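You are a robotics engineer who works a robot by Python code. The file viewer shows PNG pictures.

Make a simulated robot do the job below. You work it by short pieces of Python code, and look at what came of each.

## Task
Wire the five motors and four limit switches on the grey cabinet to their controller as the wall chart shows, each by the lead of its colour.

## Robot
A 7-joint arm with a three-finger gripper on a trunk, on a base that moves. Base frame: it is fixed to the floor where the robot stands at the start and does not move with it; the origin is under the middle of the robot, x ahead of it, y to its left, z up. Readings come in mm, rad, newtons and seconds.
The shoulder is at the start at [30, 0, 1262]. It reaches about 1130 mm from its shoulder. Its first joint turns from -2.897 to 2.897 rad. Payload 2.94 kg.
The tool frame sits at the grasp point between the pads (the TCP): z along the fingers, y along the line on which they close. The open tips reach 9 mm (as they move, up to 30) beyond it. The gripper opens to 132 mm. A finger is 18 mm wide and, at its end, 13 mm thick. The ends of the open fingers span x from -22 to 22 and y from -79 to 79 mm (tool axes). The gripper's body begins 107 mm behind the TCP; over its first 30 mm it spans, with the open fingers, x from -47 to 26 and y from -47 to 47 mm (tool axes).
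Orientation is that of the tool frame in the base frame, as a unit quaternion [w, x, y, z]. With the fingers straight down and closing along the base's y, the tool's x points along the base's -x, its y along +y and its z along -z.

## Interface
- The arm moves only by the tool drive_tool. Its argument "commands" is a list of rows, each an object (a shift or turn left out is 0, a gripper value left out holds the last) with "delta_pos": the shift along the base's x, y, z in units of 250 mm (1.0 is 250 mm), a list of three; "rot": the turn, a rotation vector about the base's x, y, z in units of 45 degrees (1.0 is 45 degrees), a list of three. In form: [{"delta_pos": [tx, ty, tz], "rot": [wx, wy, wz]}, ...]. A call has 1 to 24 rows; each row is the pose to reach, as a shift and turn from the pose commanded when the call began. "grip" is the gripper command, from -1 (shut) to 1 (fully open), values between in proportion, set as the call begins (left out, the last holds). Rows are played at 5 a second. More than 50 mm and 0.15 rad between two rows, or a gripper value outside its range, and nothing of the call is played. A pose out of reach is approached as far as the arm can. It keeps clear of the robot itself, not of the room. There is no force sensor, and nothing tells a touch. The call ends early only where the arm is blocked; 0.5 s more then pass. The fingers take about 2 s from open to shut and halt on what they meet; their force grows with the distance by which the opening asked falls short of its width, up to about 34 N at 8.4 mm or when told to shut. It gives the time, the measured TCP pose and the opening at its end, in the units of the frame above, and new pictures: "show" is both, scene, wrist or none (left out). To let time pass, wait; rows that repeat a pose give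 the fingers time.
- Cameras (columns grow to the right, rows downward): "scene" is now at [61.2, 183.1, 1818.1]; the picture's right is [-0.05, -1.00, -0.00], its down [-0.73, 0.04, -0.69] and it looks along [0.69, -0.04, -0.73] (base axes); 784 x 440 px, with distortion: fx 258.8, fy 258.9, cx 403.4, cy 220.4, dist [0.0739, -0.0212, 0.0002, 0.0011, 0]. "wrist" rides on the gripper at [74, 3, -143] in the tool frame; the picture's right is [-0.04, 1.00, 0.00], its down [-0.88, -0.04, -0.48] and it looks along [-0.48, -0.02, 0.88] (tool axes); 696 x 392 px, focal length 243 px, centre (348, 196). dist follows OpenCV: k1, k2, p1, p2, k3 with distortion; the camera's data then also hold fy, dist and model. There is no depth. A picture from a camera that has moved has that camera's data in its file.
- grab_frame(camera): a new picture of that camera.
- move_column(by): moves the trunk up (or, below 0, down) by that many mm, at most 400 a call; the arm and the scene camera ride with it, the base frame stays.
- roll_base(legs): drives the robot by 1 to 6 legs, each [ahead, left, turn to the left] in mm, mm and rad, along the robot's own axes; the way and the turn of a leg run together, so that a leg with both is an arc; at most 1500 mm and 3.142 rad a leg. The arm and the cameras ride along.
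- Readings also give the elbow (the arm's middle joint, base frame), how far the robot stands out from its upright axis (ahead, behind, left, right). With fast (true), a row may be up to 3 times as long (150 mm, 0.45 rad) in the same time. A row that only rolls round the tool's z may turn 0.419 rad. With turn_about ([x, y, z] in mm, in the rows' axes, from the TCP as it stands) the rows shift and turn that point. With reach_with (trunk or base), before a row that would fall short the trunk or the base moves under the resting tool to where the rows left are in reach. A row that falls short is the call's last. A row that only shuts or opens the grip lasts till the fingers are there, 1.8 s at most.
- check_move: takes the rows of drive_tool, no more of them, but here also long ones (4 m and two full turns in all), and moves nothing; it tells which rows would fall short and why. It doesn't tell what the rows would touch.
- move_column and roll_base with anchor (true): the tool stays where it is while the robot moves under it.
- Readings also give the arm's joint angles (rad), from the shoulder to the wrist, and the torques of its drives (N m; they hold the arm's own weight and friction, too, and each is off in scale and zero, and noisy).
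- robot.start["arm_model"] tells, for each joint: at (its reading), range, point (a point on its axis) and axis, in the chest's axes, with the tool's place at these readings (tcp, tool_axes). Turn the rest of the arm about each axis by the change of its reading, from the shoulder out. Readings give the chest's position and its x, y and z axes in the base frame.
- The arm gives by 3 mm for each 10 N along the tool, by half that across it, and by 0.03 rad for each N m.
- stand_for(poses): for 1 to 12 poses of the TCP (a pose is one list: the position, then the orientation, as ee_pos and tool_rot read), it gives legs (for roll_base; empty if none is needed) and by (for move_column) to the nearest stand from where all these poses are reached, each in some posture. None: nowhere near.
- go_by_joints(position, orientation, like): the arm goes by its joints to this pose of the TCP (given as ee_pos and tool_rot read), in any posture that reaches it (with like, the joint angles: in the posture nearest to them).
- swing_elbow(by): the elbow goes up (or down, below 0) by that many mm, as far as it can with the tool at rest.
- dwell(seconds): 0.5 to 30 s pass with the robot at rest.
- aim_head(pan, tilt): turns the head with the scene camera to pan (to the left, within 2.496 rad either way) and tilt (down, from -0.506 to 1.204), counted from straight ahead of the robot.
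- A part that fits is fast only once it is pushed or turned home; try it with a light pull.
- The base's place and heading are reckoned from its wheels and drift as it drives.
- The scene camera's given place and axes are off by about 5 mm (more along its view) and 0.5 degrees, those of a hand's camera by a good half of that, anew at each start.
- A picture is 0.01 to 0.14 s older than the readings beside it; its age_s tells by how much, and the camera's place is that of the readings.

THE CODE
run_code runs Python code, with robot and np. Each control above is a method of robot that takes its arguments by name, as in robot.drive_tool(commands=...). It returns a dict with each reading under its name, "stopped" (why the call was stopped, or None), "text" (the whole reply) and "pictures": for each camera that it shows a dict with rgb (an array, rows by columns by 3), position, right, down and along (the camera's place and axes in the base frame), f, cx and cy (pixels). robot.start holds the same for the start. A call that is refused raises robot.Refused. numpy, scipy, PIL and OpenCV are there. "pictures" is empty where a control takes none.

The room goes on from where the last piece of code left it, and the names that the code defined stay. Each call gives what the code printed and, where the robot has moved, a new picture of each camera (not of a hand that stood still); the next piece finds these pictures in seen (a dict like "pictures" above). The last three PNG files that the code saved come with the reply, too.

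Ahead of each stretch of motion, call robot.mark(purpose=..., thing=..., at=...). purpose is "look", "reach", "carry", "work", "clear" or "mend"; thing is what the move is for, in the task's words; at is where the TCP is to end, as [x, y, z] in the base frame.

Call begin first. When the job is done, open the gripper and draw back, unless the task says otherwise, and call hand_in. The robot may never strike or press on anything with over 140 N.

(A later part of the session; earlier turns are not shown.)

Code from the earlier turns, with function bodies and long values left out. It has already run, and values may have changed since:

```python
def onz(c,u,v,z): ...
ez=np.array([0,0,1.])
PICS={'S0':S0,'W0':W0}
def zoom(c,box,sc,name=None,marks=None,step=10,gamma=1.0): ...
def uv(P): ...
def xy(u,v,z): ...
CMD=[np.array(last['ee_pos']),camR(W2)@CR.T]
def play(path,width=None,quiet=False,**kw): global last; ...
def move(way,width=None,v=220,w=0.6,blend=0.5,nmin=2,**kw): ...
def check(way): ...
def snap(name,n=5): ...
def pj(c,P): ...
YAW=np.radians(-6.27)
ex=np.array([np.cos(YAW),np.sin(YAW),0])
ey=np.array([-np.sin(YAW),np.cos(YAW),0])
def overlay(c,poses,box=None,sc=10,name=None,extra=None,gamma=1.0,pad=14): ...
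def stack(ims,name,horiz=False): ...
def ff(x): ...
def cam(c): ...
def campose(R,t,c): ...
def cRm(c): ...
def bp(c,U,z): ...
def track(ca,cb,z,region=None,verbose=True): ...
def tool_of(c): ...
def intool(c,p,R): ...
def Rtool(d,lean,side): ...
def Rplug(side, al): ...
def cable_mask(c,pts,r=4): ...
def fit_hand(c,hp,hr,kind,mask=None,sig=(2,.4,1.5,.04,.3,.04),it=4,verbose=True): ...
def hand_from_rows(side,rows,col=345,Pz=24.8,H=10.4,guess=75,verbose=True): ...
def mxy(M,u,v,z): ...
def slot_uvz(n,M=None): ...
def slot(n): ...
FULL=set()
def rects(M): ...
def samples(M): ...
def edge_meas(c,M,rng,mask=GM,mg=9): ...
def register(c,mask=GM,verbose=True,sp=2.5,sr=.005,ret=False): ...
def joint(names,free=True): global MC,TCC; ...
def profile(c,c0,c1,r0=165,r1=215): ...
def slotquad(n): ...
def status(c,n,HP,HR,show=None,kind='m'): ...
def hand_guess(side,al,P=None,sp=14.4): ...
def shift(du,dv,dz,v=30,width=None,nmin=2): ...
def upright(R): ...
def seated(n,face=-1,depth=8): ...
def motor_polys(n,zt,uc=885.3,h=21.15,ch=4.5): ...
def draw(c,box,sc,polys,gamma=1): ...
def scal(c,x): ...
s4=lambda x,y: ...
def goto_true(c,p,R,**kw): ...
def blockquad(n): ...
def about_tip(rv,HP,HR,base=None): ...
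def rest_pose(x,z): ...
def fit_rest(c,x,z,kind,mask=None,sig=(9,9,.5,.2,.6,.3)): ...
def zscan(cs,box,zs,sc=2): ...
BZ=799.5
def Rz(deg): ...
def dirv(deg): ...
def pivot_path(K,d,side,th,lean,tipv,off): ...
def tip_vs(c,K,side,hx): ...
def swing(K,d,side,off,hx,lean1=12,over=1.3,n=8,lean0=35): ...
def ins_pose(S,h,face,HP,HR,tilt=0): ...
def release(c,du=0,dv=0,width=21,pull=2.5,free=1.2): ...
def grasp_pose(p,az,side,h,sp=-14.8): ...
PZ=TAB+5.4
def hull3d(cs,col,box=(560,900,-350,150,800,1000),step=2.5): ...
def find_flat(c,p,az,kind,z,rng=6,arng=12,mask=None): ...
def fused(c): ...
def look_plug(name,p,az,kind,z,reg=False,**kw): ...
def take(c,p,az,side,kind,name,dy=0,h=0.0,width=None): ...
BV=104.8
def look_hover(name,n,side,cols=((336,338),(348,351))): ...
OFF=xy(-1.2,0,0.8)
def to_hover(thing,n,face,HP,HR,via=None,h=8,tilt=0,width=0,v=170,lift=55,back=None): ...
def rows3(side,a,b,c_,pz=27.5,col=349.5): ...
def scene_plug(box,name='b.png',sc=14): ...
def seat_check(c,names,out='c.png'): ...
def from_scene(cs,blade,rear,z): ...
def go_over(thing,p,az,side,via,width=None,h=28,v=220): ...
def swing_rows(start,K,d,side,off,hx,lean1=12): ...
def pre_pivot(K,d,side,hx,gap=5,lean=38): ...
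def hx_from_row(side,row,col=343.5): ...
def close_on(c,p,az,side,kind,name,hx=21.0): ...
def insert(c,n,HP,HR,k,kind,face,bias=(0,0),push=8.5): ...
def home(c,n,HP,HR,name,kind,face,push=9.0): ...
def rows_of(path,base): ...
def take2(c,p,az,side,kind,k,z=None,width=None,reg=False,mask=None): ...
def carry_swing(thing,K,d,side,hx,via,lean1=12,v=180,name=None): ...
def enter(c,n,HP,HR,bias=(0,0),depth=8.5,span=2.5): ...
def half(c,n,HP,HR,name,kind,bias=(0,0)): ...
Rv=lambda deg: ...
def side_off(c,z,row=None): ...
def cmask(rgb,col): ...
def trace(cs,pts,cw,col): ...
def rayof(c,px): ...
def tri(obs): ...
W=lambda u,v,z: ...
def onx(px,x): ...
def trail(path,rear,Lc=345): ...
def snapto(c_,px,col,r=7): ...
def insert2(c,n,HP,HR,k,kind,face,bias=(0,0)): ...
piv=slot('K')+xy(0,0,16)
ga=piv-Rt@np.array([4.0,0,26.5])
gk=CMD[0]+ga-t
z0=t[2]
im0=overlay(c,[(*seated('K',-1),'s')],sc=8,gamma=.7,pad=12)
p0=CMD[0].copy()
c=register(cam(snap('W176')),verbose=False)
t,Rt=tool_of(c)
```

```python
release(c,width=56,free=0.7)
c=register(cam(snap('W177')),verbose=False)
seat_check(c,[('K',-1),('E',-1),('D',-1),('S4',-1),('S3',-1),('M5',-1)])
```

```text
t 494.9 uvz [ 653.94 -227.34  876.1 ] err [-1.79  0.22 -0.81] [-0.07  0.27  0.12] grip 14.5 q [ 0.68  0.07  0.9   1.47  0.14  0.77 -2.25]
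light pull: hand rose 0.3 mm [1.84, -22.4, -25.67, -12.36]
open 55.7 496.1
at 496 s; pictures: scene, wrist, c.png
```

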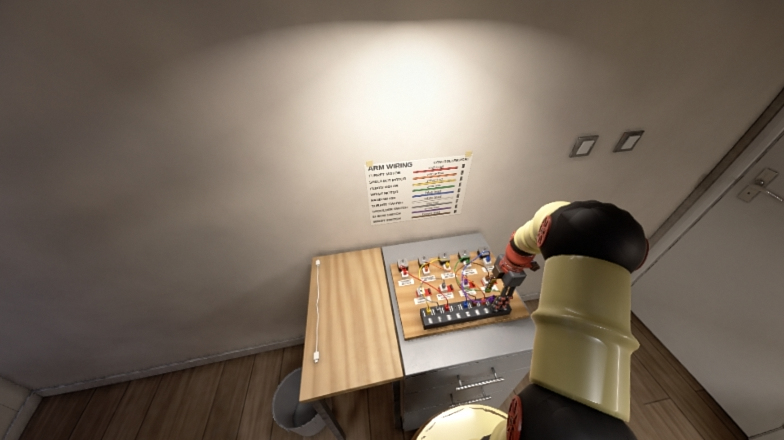

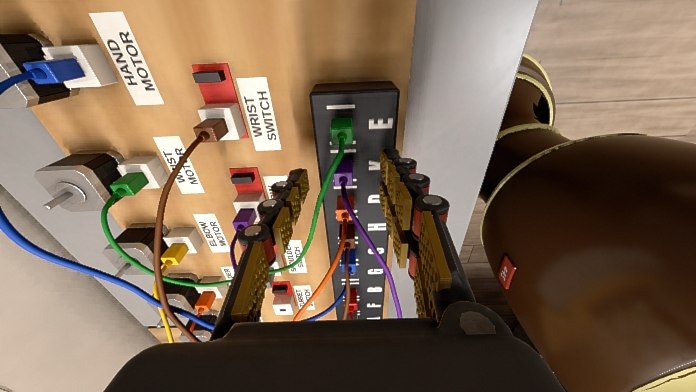

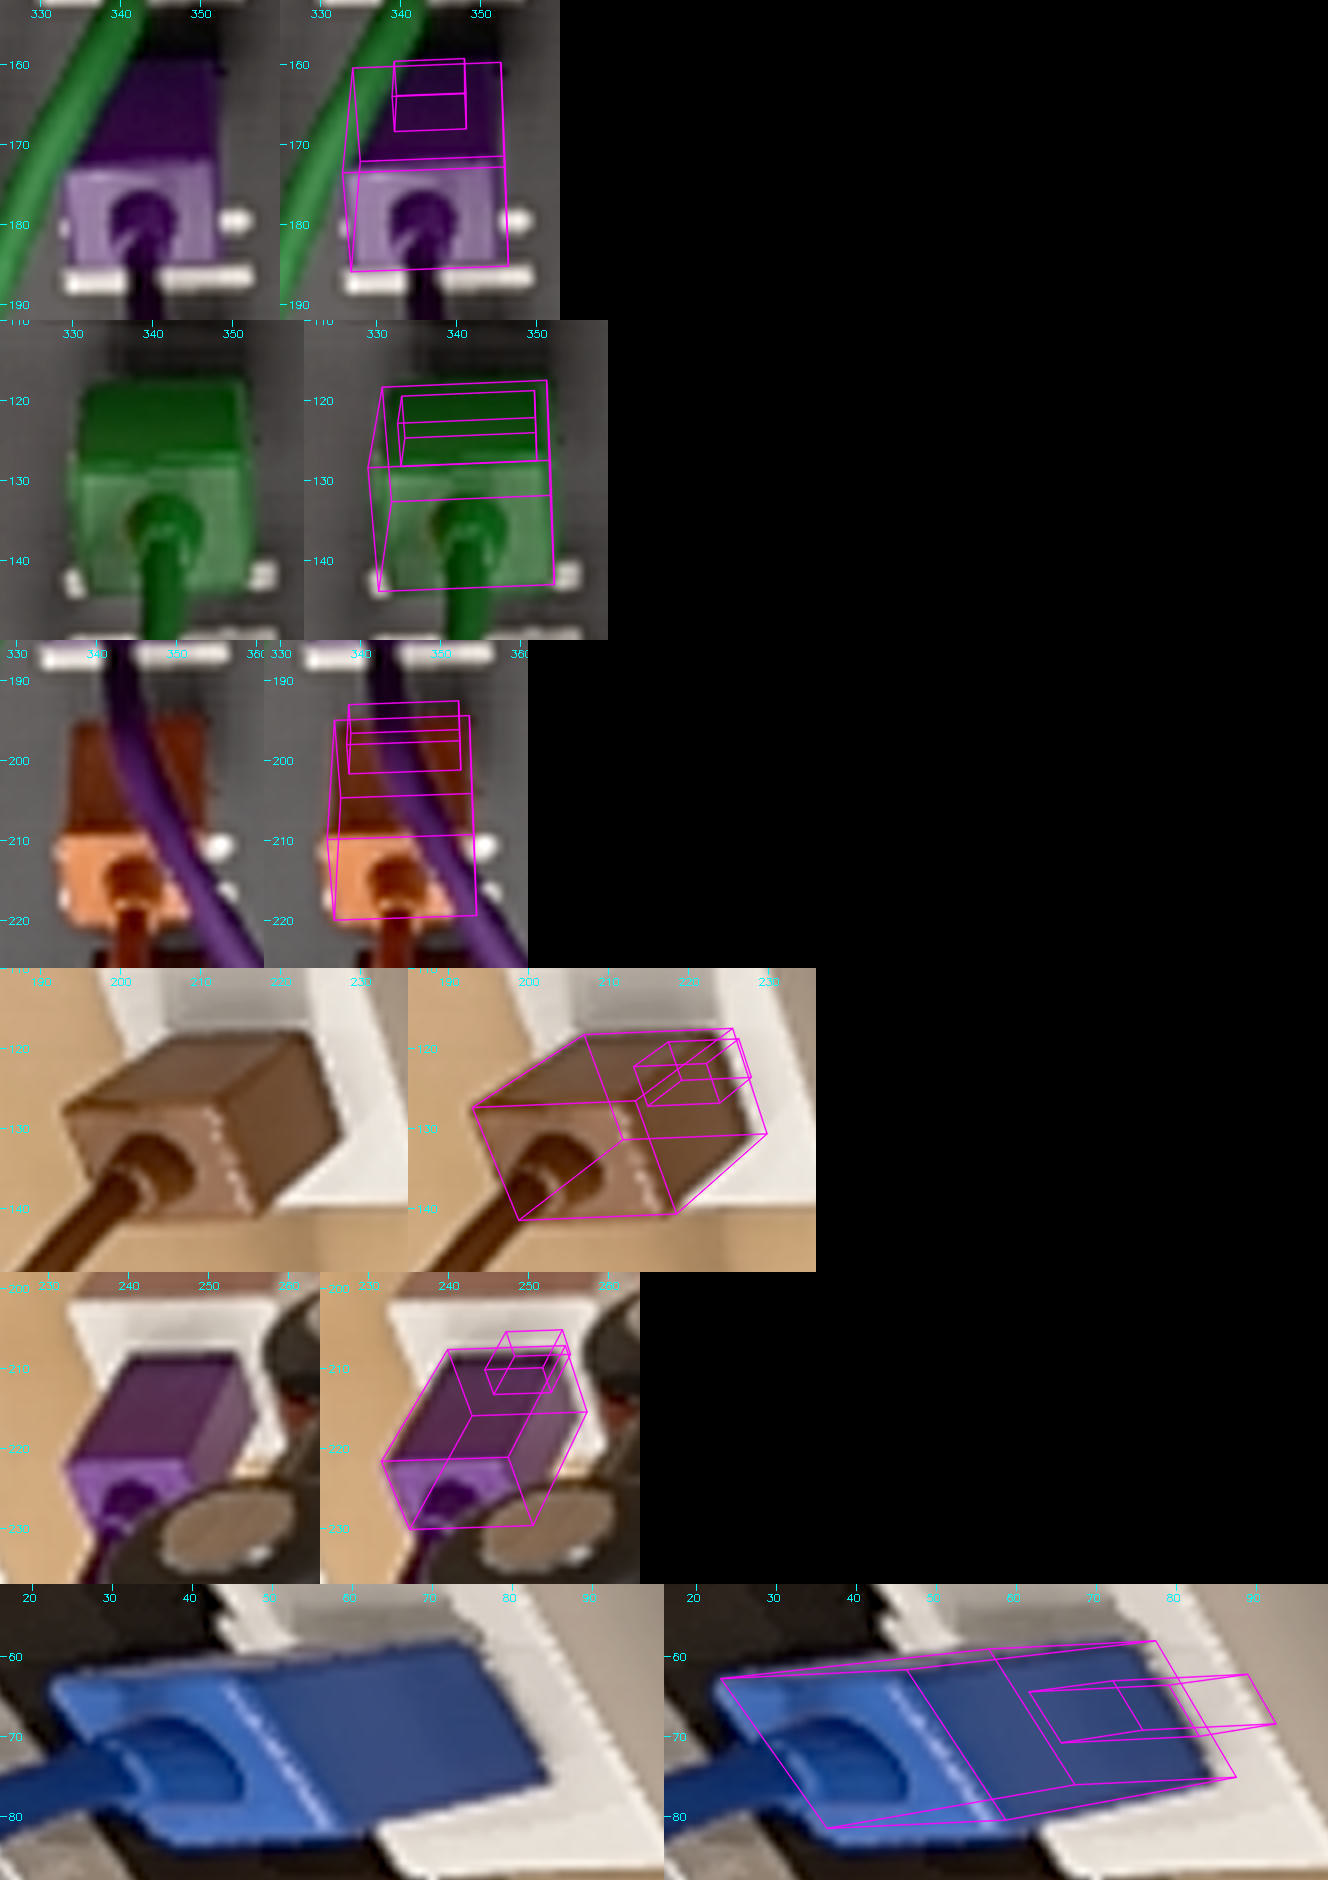

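```python
pg=xy(1012,409,PZ); azg=YAW
robot.mark(purpose='clear',thing='the seated plug',at=(CMD[0]+90*ez).tolist())
move([(CMD[0]+xy(0,-6,85),None)],v=150,quiet=True)
go_over('white lead',pg,azg,-1,[(xy(670,-200,1060),None),(xy(780,120,1060),Rv(232)),(xy(945,355,935),Rv(188))],width=25,h=16)
c,pg,azg=look_plug('W178',pg,azg,'s',PZ)
cs=scene_plug((395,245,515,335),sc=9)
```

```text
every row is in reach
t 503.0 uvz [993.65 414.7  826.3 ] err [2.95 5.7  1.  ] [-0.59  0.31  0.08] grip 24.7 q [-0.36  1.54 -0.13  0.33 -0.01  1.41  0.46]
plug [1012.4   409.26  782.9 ] az 3.0 in tool [-20.55  -3.11  43.26] true-cmd [1.33 3.61 0.92]
at 503 s; pictures: scene, wrist, a.png, b.png
```

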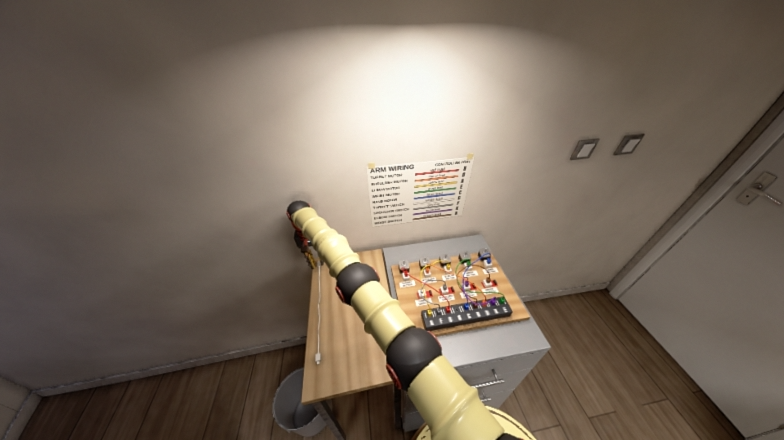

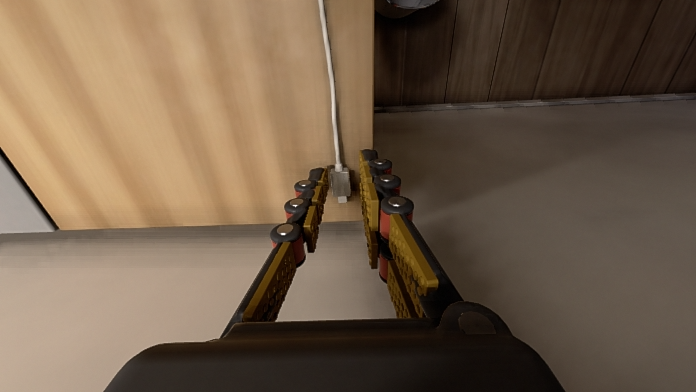

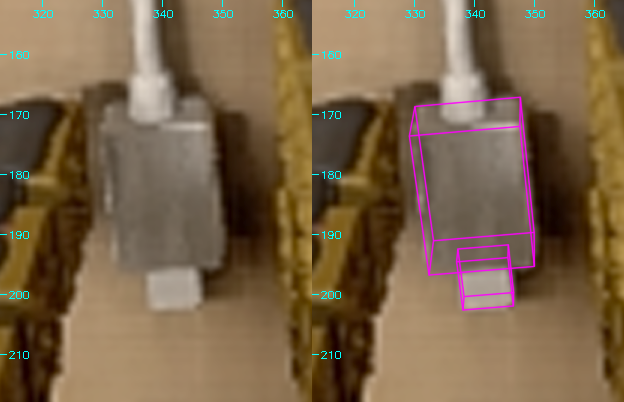

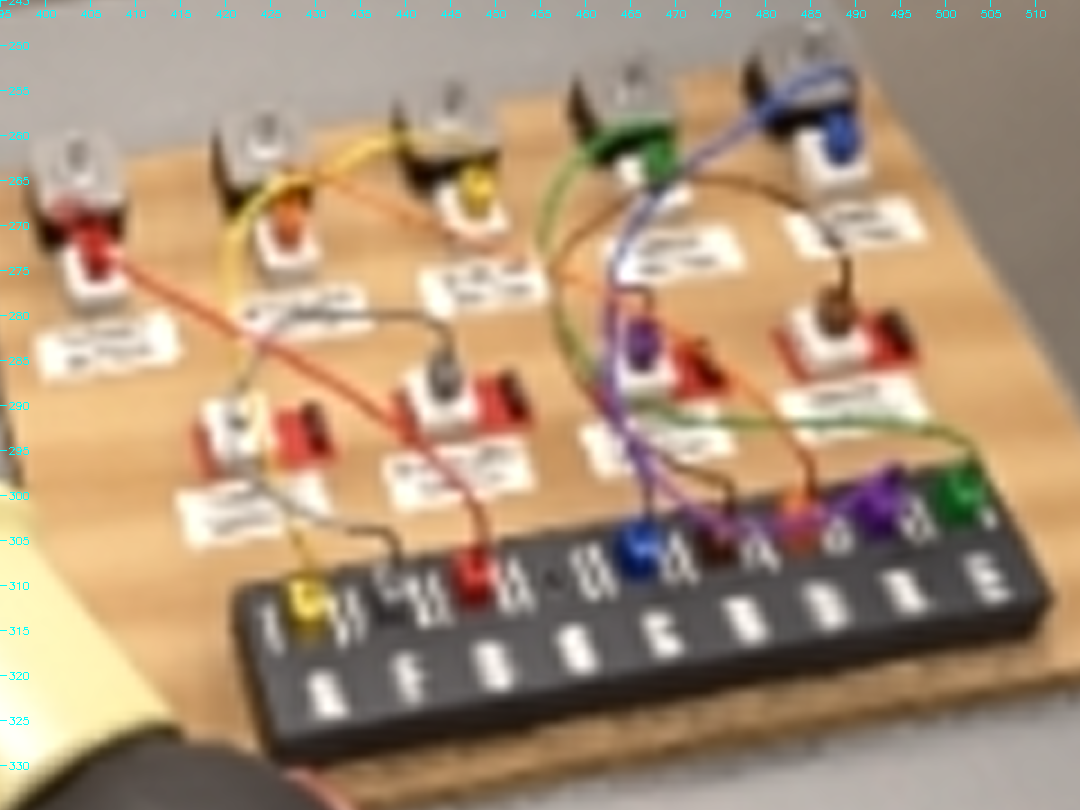

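```python
cs178=cs
hx=take2(c,pg+2.2*ey+0.8*ex,azg,-1,'s',179)
```

```text
low look [1012.92  408.84  782.9 ] az 2.5 [-21.55  -0.6   29.69]
last step [ 0.62 -0.41 -3.56]
t 506.1 uvz [992.27 409.92 808.4 ] err [0.75 3.58 0.58] [-0.37  0.13 -0.01] grip 15.3 q [-0.35  1.53 -0.16  0.44 -0.    1.33  0.41]
edges col 343.5: 206.3(55) 211.1(15) 212.5(86) 213.9(12)
hx 20.7 [1.03, -39.38, -27.25, -14.61]
at 506 s; pictures: scene, wrist, a.png
```

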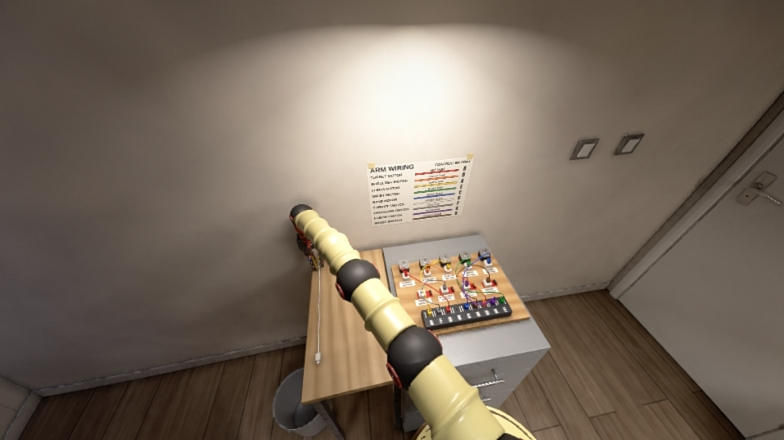

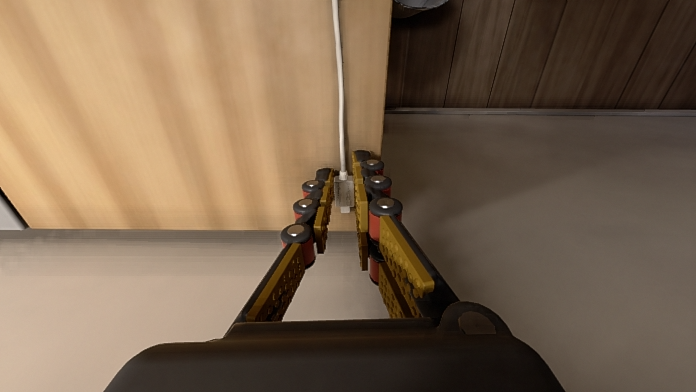

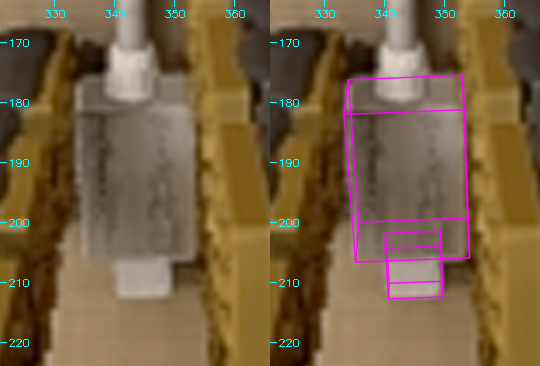

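```python
carry_swing('white lead',xy(895,BV,BZ-4),-ey,-1,hx,[(CMD[0]+xy(-4,-6,30),None)],lean1=8,name='W181')
```

```text
every row is in reach
t 511.9 uvz [895.01 112.12 844.3 ] err [-1.19  3.24  0.54] [-0.22  0.27 -0.13] grip 15.3 q [0.04 0.8  0.14 1.45 0.21 0.75 1.49]
edges col 337.0: 171.4(24) 173.1(19) 175.9(16) 177.5(59) 178.8(21) 181.7(20) 183.4(38) 184.9(29) 189.0(20) 192.6(23) 196.3(80) 197.6(142) 199.0(13) 205.6(14)
edges col 349.5: 175.3(14) 176.7(65) 178.7(12) 181.5(36) 183.6(17) 196.5(90) 205.9(17)
at 512 s; pictures: scene, wrist, a.png
```

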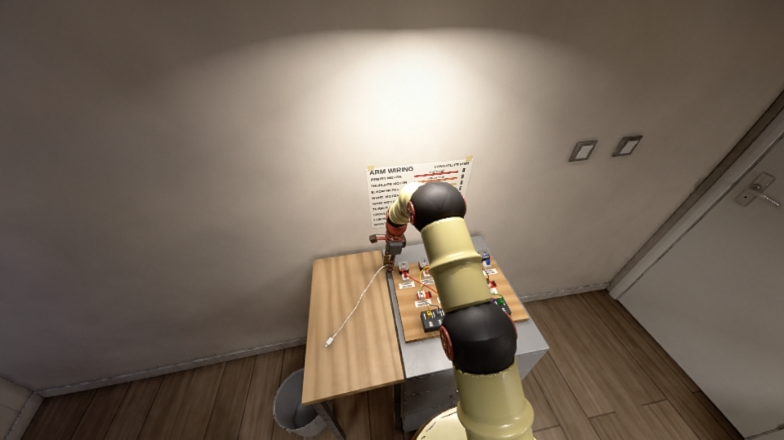

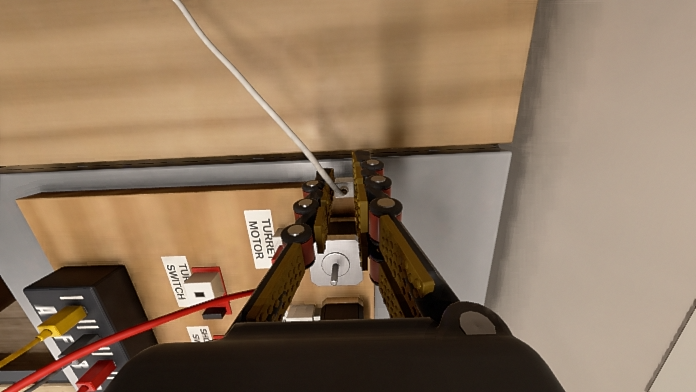

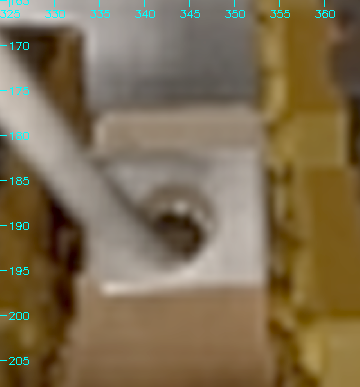

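```python
HP,HR=rows3(-1,176.7,181.8,196.4,pz=28.5)
c181=register(cam(PICS['W181']),verbose=False); c173=register(cam(PICS['W173']),verbose=False); c162=register(cam(PICS['W162']),verbose=False)
Rp_=[(402,268.3),(406,271),(411,275),(420,280.5),(428,285),(436,290),(442,295),(447,300.5)]
trace(cs178,Rp_,c181,'red'); trace(cs178,Rp_,c162,'red')
trace(cs178,[(427,303),(424,296),(422,288),(420.5,280),(420.5,272),(424,266.5),(430,264.5)],c162,'yellow')
for px in[(421,292),(421.5,288),(425,282.5),(430,280),(423,299),(429,302.5)]: print(px,[np.round(uv(onz(cs178,*px,z))).astype(int).tolist() for z in(880,910,940)])
```

```text
P x,z, swing [-7.53 28.15 77.32] res [ 0.21  1.46 -1.78 -0.5  -0.68] tip [-12.45   0.    50.01]
red (402, 268.3) [[828, 72, 888], [817, 74, 903], [807, 76, 916]]
red (406, 271) [[820, 57, 878], [787, 65, 923]]
red (411, 275) [[817, 37, 851], [806, 40, 867], [771, 50, 916]]
red (420, 280.5) [[793, 7, 840], [749, 21, 905]]
red (428, 285) []
red (436, 290) []
red (442, 295) []
red (447, 300.5) []
red (402, 268.3) [[818, 74, 902]]
red (406, 271) [[844, 52, 845], [784, 66, 928]]
red (411, 275) [[755, 54, 939]]
red (420, 280.5) [[723, 30, 945], [718, 32, 952]]
red (428, 285) [[773, -21, 831], [766, -18, 842], [700, 8, 945]]
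red (436, 290) [[682, -16, 935]]
red (442, 295) [[689, -44, 885], [667, -33, 923]]
red (447, 300.5) [[667, -56, 882], [662, -52, 892], [651, -47, 911]]
yellow (427, 303) [[676, 13, 873], [662, 19, 899]]
yellow (424, 296) []
yellow (422, 288) []
yellow (420.5, 280) []
yellow (420.5, 272) []
yellow (424, 266.5) [[767, 5, 960]]
yellow (430, 264.5) [[791, -26, 934]]
(421, 292) [[718, 24, 880], [700, 31, 910], [682, 37, 940]]
(421.5, 288) [[734, 18, 880], [715, 25, 910], [696, 31, 940]]
(425, 282.5) [[754, 0, 880], [734, 7, 910], [715, 14, 940]]
(430, 280) [[761, -22, 880], [741, -14, 910], [721, -6, 940]]
(423, 299) [[690, 24, 880], [673, 31, 910], [656, 37, 940]]
(429, 302.5) [[673, 8, 880], [656, 15, 910], [640, 22, 940]]
at 512 s; pictures: none, as the robot has not moved
```

```python
g,Rg=ins_pose(slot('S1'),8,-1,HP,HR,0); gk=g-OFF; print(uv(g),Rg)
robot.mark(purpose='carry',thing='white lead, plug to the turret switch',at=(gk-16*ez).tolist())
way=[(CMD[0]+xy(-3,10,45),None),(xy(830,150,1020),Rg),(xy(760,25,1025),Rg)]; check(way); move(way,v=160,w=.6,width=0)
c=register(cam(snap('W182')),verbose=False); profile(c,336,338,165,208); profile(c,348,351,165,208)
cs=scene_plug((385,245,475,325),sc=12)
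zoom(c,(200,60,480,300),4,'a.png',gamma=.8,step=20);
```

```text
[754.2    9.97 876.39] [[ 0.11  0.99  0.02]
 [ 0.97 -0.11  0.22]
 [ 0.22  0.   -0.98]]
every row is in reach
t 515.8 uvz [ 758.44   24.68 1024.2 ] err [-1.56 -0.32 -0.8 ] [-0.01  0.38 -0.13] grip 15.3 q [0.22 0.31 0.16 1.82 0.28 0.9  1.28]
edges col 337.0: 173.5(18) 175.6(18) 183.4(17) 185.7(12) 188.5(28) 190.4(20) 197.3(66) 203.4(45)
edges col 349.5: 175.2(29) 176.7(149) 180.1(17) 181.4(82) 182.7(77) 184.0(12) 187.5(15) 197.1(29)
at 516 s; pictures: scene, wrist, b.png, a.png
```

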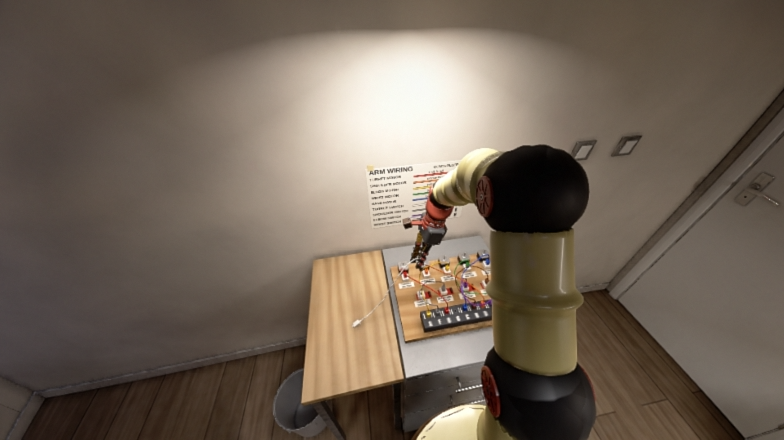

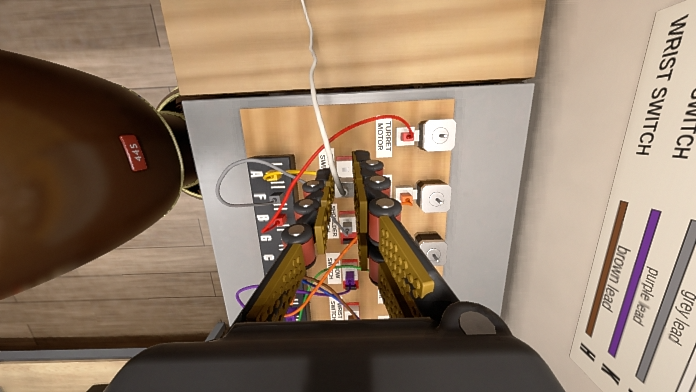

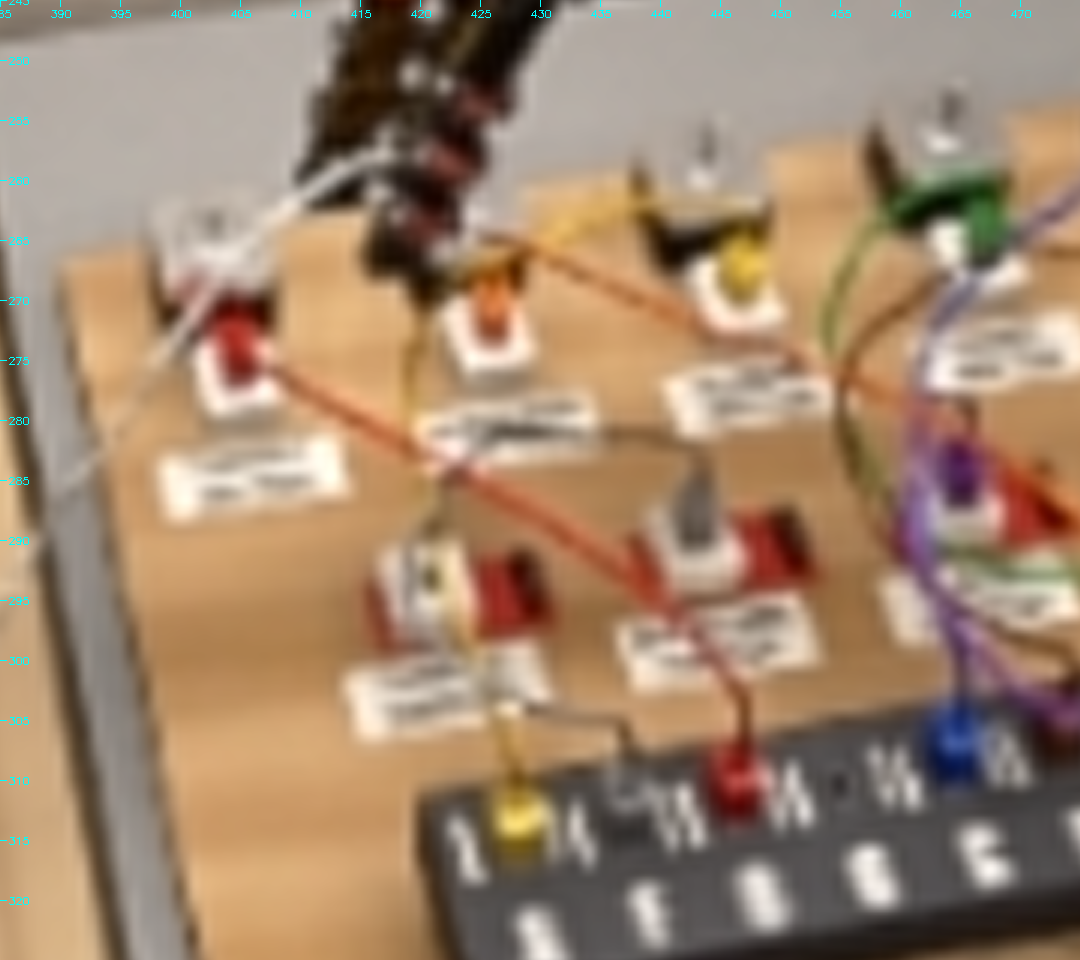

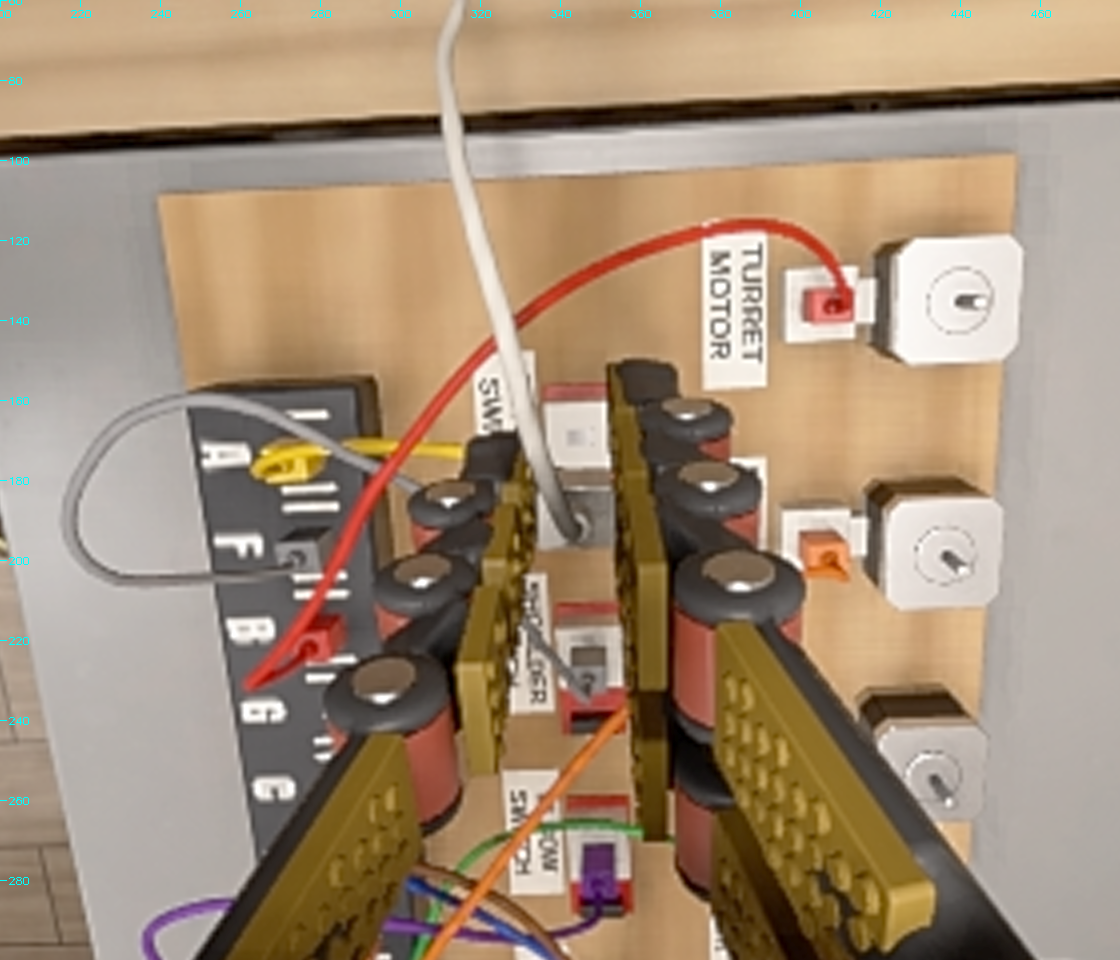

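```python
print(pj(cs,slot('G')))
trace(cs,[(401,270),(406,274),(411,277.5),(417,281),(424,284.7),(430,288.5),(437,293),(443,298),(446.5,302)],c,'red')
trace(cs,[(427,306),(425,301),(422.5,295),(420.5,288),(419.3,280),(419.3,275),(420.3,271)],c,'yellow')
for px in[(419.3,280),(419.3,275),(420.3,271),(425,266.5),(430,265)]: print(px,[np.round(uv(onz(cs,*px,z))).astype(int).tolist() for z in(920,935,950)])
for w_,s_ in[((250,160),(420,299)),((217,188),(431,304.5)),((295,178),(421,287)),((335,218),(436,281))]:
    P,r_=tri([(c,w_),(cs,s_)]); print('grey',np.round(uv(P)),r_)
```

```text
[454.49 309.21]
red (401, 270) [[829, 72, 884], [802, 77, 920]]
red (406, 274) [[836, 50, 844], [761, 67, 948]]
red (411, 277.5) [[740, 54, 952]]
red (417, 281) [[723, 36, 950], [667, 54, 1034]]
red (424, 284.7) [[706, 16, 948], [658, 33, 1022]]
red (430, 288.5) [[693, -2, 939]]
red (437, 293) [[697, -32, 896], [681, -25, 923]]
red (443, 298) [[667, -43, 908]]
red (446.5, 302) [[655, -52, 901]]
yellow (427, 306) [[663, 13, 883]]
yellow (425, 301) [[709, 5, 836], [673, 19, 900]]
yellow (422.5, 295) [[713, 15, 873], [696, 21, 901], [682, 27, 926]]
yellow (420.5, 288) [[719, 23, 910], [706, 28, 932]]
yellow (419.3, 280) [[727, 27, 949], [714, 31, 968], [701, 36, 987]]
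yellow (419.3, 275) [[708, 35, 1005], [703, 36, 1012]]
yellow (420.3, 271) []
(419.3, 280) [[746, 21, 920], [736, 24, 935], [726, 28, 950]]
(419.3, 275) [[767, 16, 920], [757, 19, 935], [746, 22, 950]]
(420.3, 271) [[784, 7, 920], [773, 11, 935], [762, 15, 950]]
(425, 266.5) [[800, -15, 920], [789, -11, 935], [778, -7, 950]]
(430, 265) [[803, -36, 920], [792, -31, 935], [781, -27, 950]]
grey [663.  41. 937.] [array([0. , 0.2]), array([-0.2, -0.6])]
grey [630.  15. 948.] [array([0.1, 1.3]), array([-0.7, -0.6])]
grey [707.  23. 936.] [array([-0.1, -2.3]), array([ 0.6, -0.6])]
grey [742. -40. 901.] [array([0.2, 1.7]), array([-0.7, -0.1])]
at 516 s; pictures: none, as the robot has not moved
```

```python
HP,HR=rows3(-1,176.7,181.9,196.5,pz=28.5)
g,Rg=ins_pose(slot('S1'),8,-1,HP,HR,0); gk=g-OFF
way=[(xy(777,28,1010),Rg),(xy(777,53,890),Rg),(gk+xy(3,4,7),Rg),(gk,Rg)]; check(way); move(way,v=100,w=.6,blend=.35)
c=look_hover('W183','S1',-1)
```

```text
P x,z, swing [-7.58 28.14 77.54] res [ 0.21  1.49 -1.82 -0.51 -0.69] tip [-12.42   0.    50.02]
every row is in reach
t 518.9 uvz [754.01  10.11 876.  ] err [-1.39 -0.02  0.41] [-0.03  0.12 -0.08] grip 15.3 q [0.24 0.46 0.3  1.81 0.38 0.62 1.12]
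reg n 77 med px 0.11 corr [1.5  0.65 0.05] [-0.1   0.03  0.06]
edges col 337.0: 165.6(103) 167.4(29) 170.5(15) 172.6(22) 182.3(28) 183.6(44) 196.2(21) 197.6(99) 202.7(12) 206.7(21) 210.6(27)
edges col 349.5: 169.4(14) 175.3(45) 176.7(51) 178.4(13) 182.4(56) 187.6(17) 191.4(13) 196.6(32) 202.6(14) 206.4(27) 209.5(32)
at 519 s; pictures: scene, wrist, a.png
```

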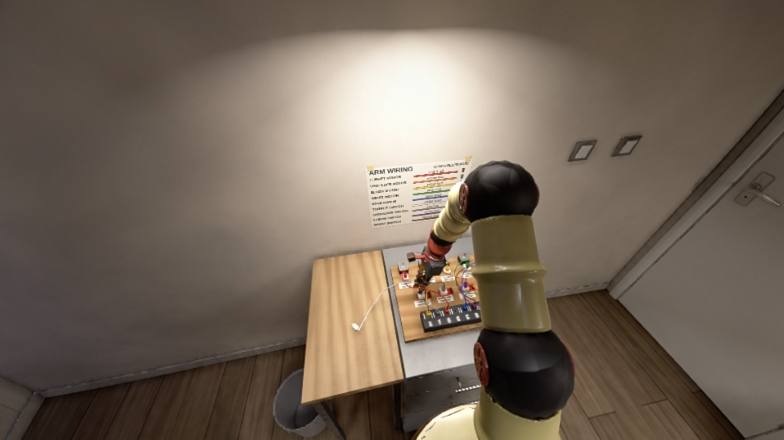

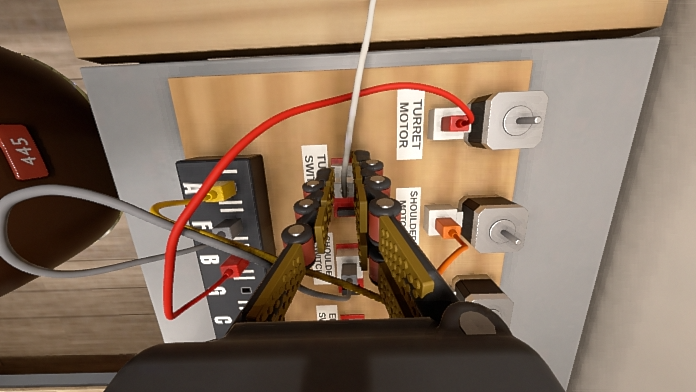

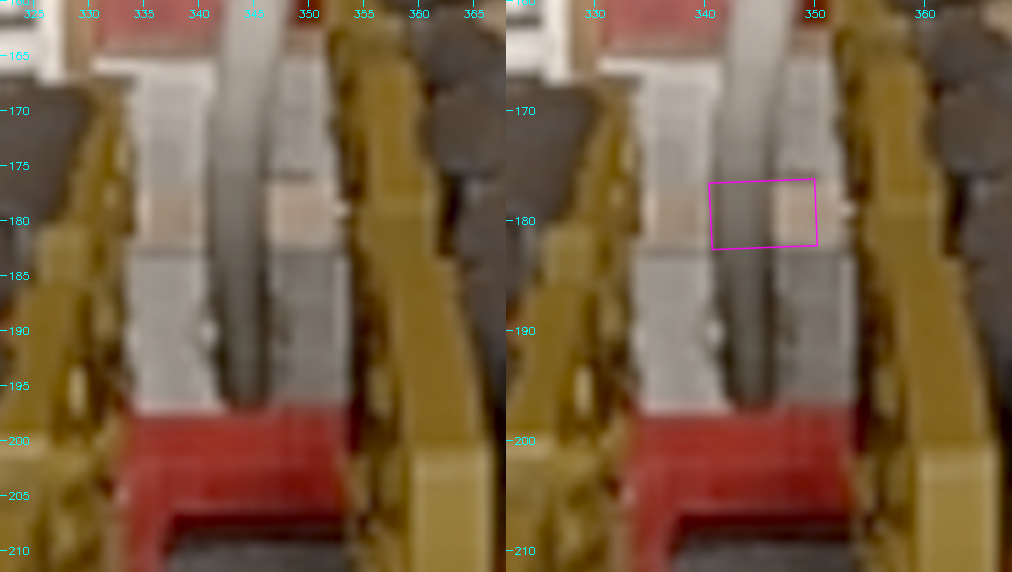

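```python
HP,HR=rows3(-1,176.7,182.2,196.6,pz=28.5)
c=insert2(c,'S1',HP,HR,184,'s',-1,bias=(.1,.5))
```

```text
P x,z, swing [-7.72 28.2  78.03] res [ 0.18  1.2  -1.48 -0.43 -0.74] tip [-12.37   0.    50.11]
tip-slot uvz [-0.54  0.08  7.43] tilt u,v deg -0.2 0.4 twist -0.0 tool-cmd [-1.58  0.05  0.3 ]
half [0.8, -20.61, -18.26, -9.26]
edges col 349.5: 175.3(17) 176.6(45) 182.5(65) 187.6(12) 196.7(50)
tip-slot uvz [ 0.42  0.24 -4.26] tilt u,v deg -0.1 0.4 twist -0.0 tool-cmd [-1.3  -0.21  4.54]
home [0.48, -16.46, -14.97, -8.43]
edges col 349.5: 175.2(15) 176.6(57) 182.5(72) 184.0(12) 192.5(16) 196.3(26) 198.6(71)
tip-slot uvz [ 0.51  0.19 -8.59] tilt u,v deg -0.1 0.4 twist -0.0 tool-cmd [-1.22 -0.25  8.71]
at 521 s; pictures: scene, wrist, a.png
```

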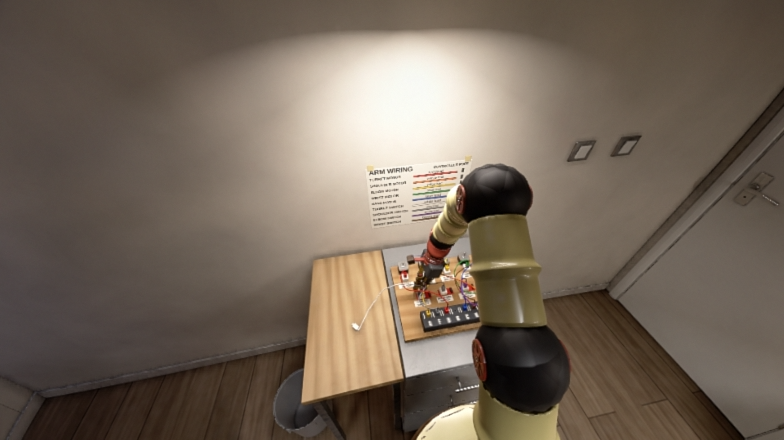

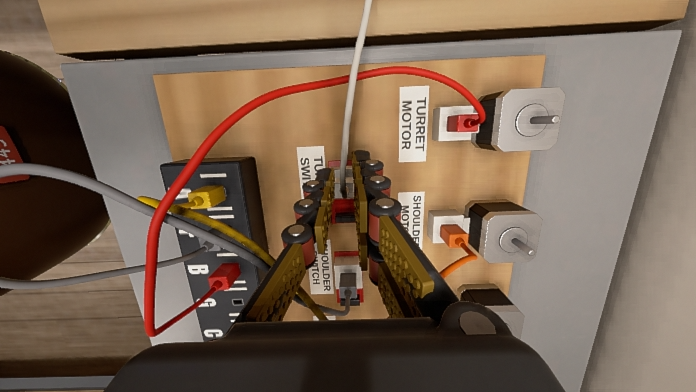

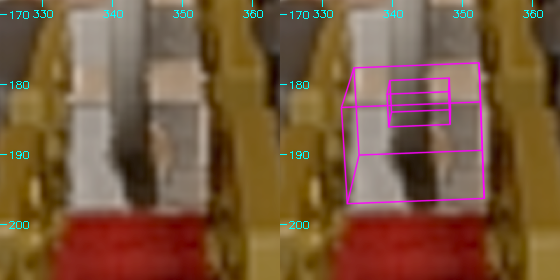

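```python
print([np.round(uv(onz(c,385,72,z))) for z in(880,900,920)],[np.round(uv(onz(c,290,92,z))) for z in(880,900,920)])
release(c,width=22,free=0.4)
FULL.add('S1')
p0=CMD[0].copy()
move([(p0+xy(0,8,16),None),(p0+xy(4,34,30),None)],v=70)
c=register(cam(snap('W186')),verbose=False)
seat_check(c,[('S1',-1),('A',-1),('F',-1),('B',-1),('M1',-1),('M2',-1),('S2',-1)])
cs=scene_plug((340,305,390,340),sc=18)
```

```text
[array([780.,  81., 880.]), array([778.,  77., 900.]), array([775.,  73., 920.])] [array([731.,  73., 880.]), array([735.,  71., 900.]), array([740.,  68., 920.])]
t 522.1 uvz [754.81  10.1  859.5 ] err [-1.23 -0.45 -2.47] [0.13 0.28 0.02] grip 15.3 q [0.25 0.49 0.32 1.8  0.39 0.6  1.1 ]
light pull: hand rose 0.1 mm [1.58, -27.85, -23.45, -11.3]
open 21.6 523.1
t 524.6 uvz [757.93  44.94 892.8 ] err [-2.11  0.4   0.83] [ 0.04  0.37 -0.05] grip 21.6 q [0.18 0.44 0.29 1.81 0.37 0.64 1.2 ]
at 525 s; pictures: scene, wrist, c.png, b.png
```

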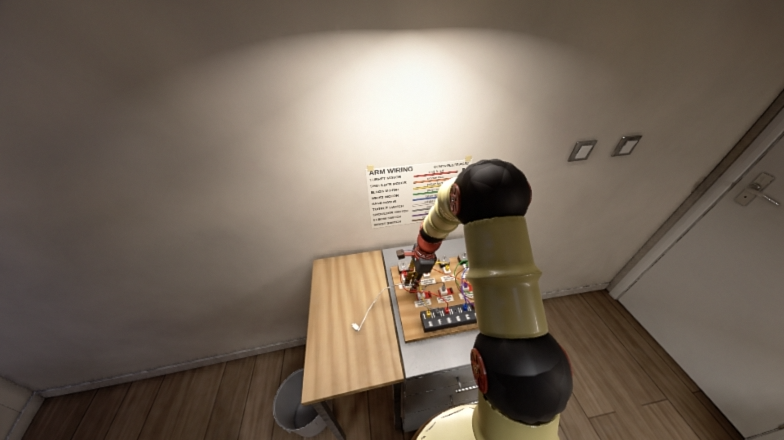

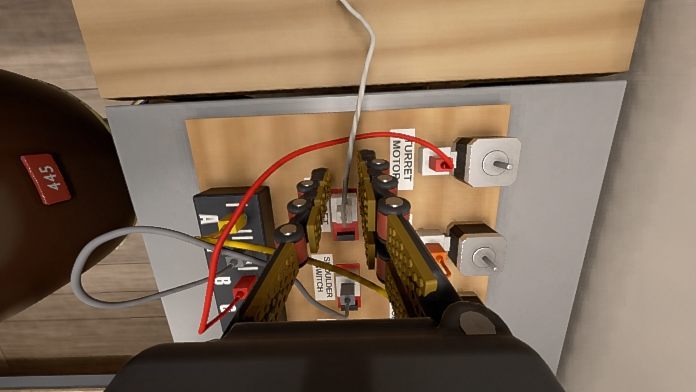

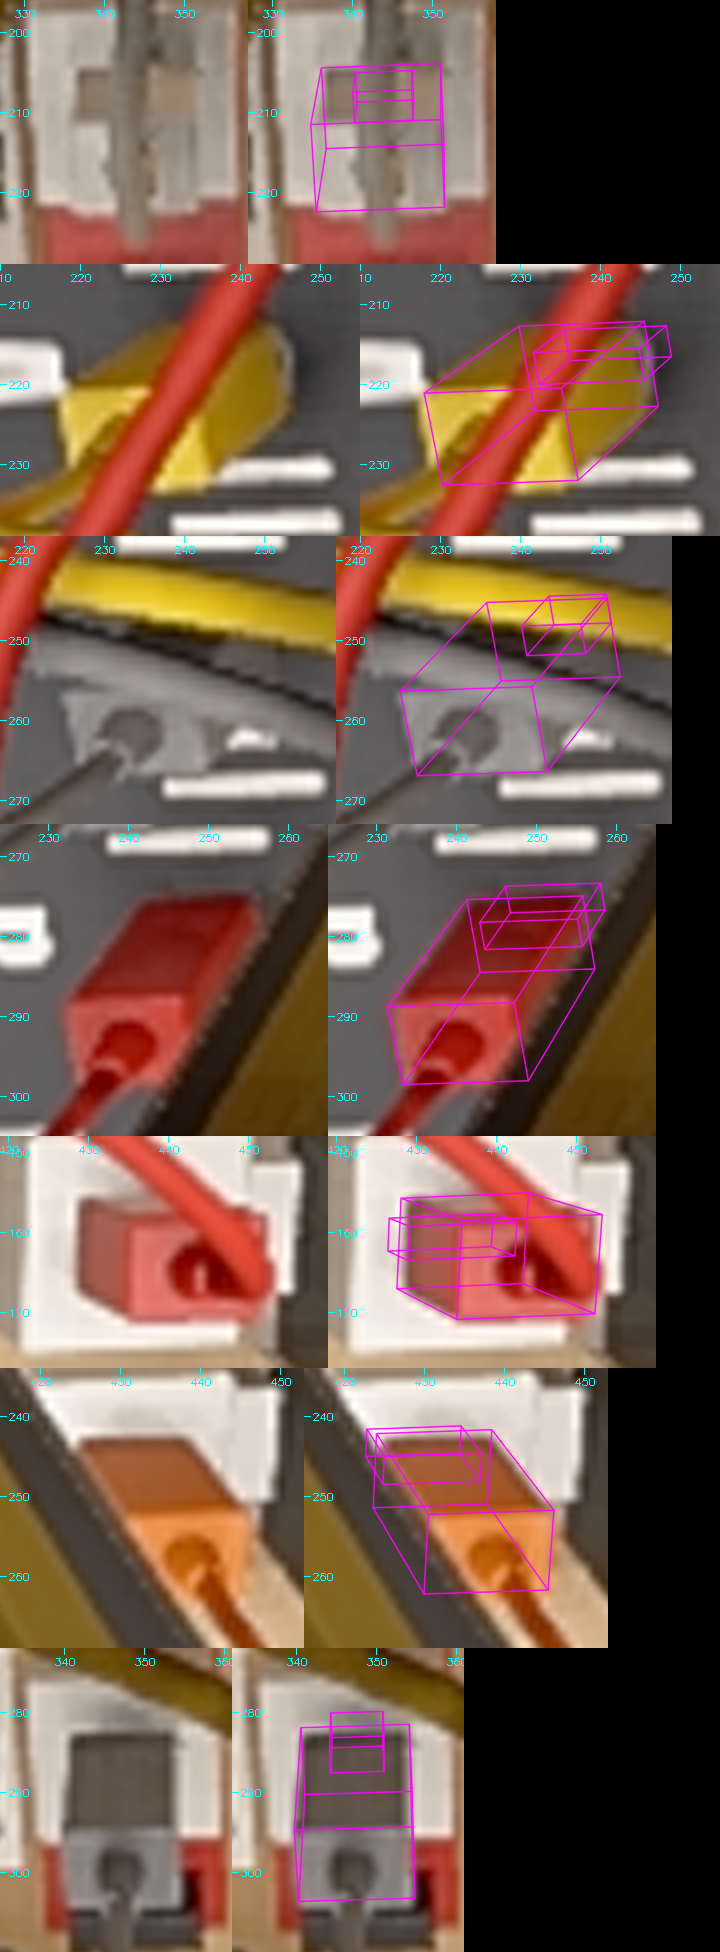

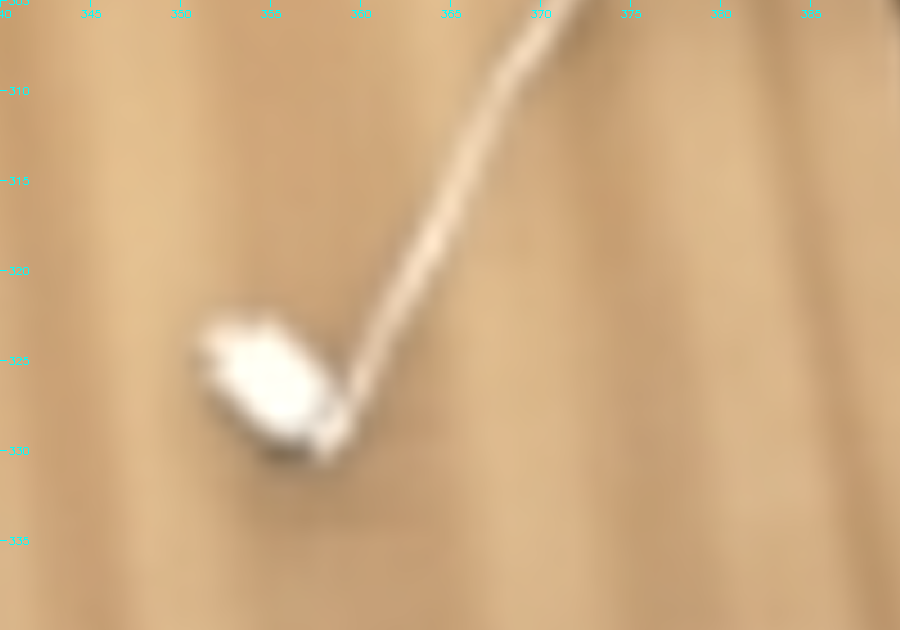

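```python
pg,azg=from_scene(cs,(352.2,323.8),(357.3,328),PZ)
p0=CMD[0].copy()
robot.mark(purpose='clear',thing='the seated plug',at=(p0+xy(0,-7,130)).tolist())
move([(p0+xy(0,-7,50),None)],v=110,quiet=True)
c=register(cam(snap('W187')),verbose=False); zoom(c,(180,60,480,330),3,'a.png',gamma=.8,step=20)
for sd in(1,-1):
    g,Rg=grasp_pose(pg,azg,sd,18); check([(p0+xy(0,-7,130),None),(xy(730,180,1000),Rv(90 if sd>0 else 160)),(g+60*ez,Rg),(g,Rg)])
```

```text
[701.01 276.11 782.9 ] 40.199179757937316
every row is in reach
every row is in reach
at 526 s; pictures: scene, wrist, a.png
```

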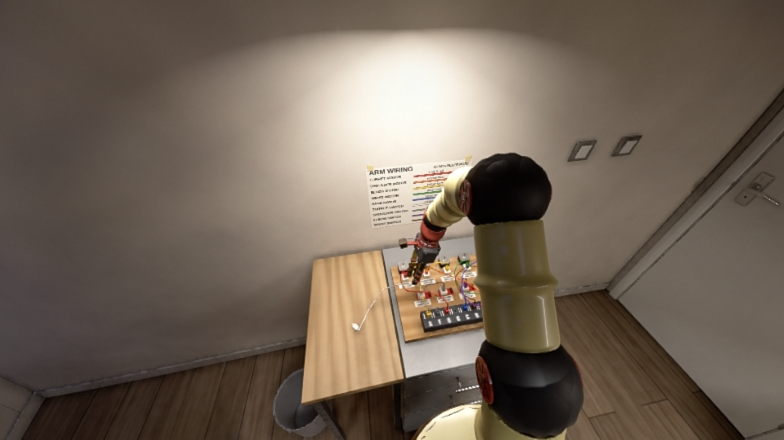

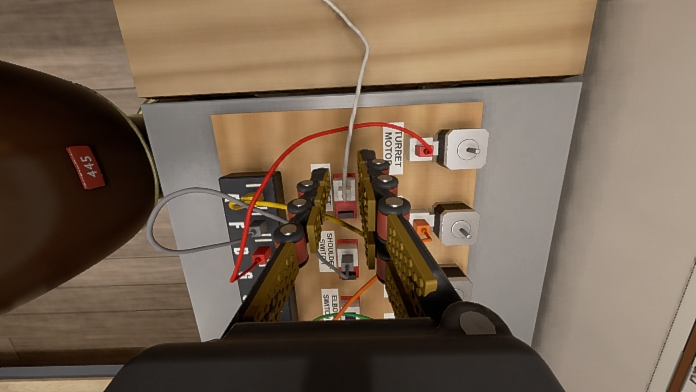

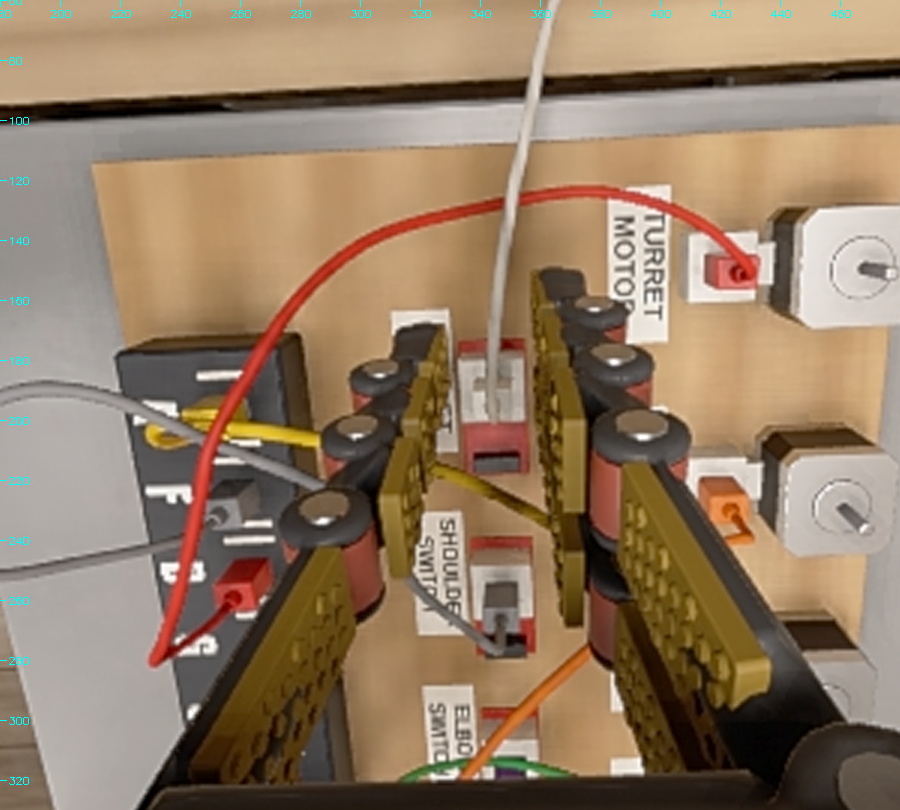

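```python
robot.mark(purpose='reach',thing='white lead, second plug',at=grasp_pose(pg,azg,1,0)[0].tolist())
way=[(CMD[0]+xy(0,0,75),None),(xy(735,160,1010),Rv(90)),(xy(690,240,905),Rv(85))]; move(way,v=200,w=.7,width=25)
snap('W188'); c=fused(PICS['W188']); q=pj(c,pg); zoom(c,(q[0]-45,q[1]-35,q[0]+45,q[1]+55),10,'a.png',gamma=.9,step=10); print(q)
cs=scene_plug((340,295,400,340),sc=15)
```

```text
t 529.1 uvz [689.09 241.1  904.4 ] err [-0.91  1.1  -0.6 ] [0.16 0.49 0.24] grip 24.8 q [-0.31  0.37  0.31  1.87  0.01  0.59  2.07]
[352.57 109.85]
at 529 s; pictures: scene, wrist, a.png, b.png
```

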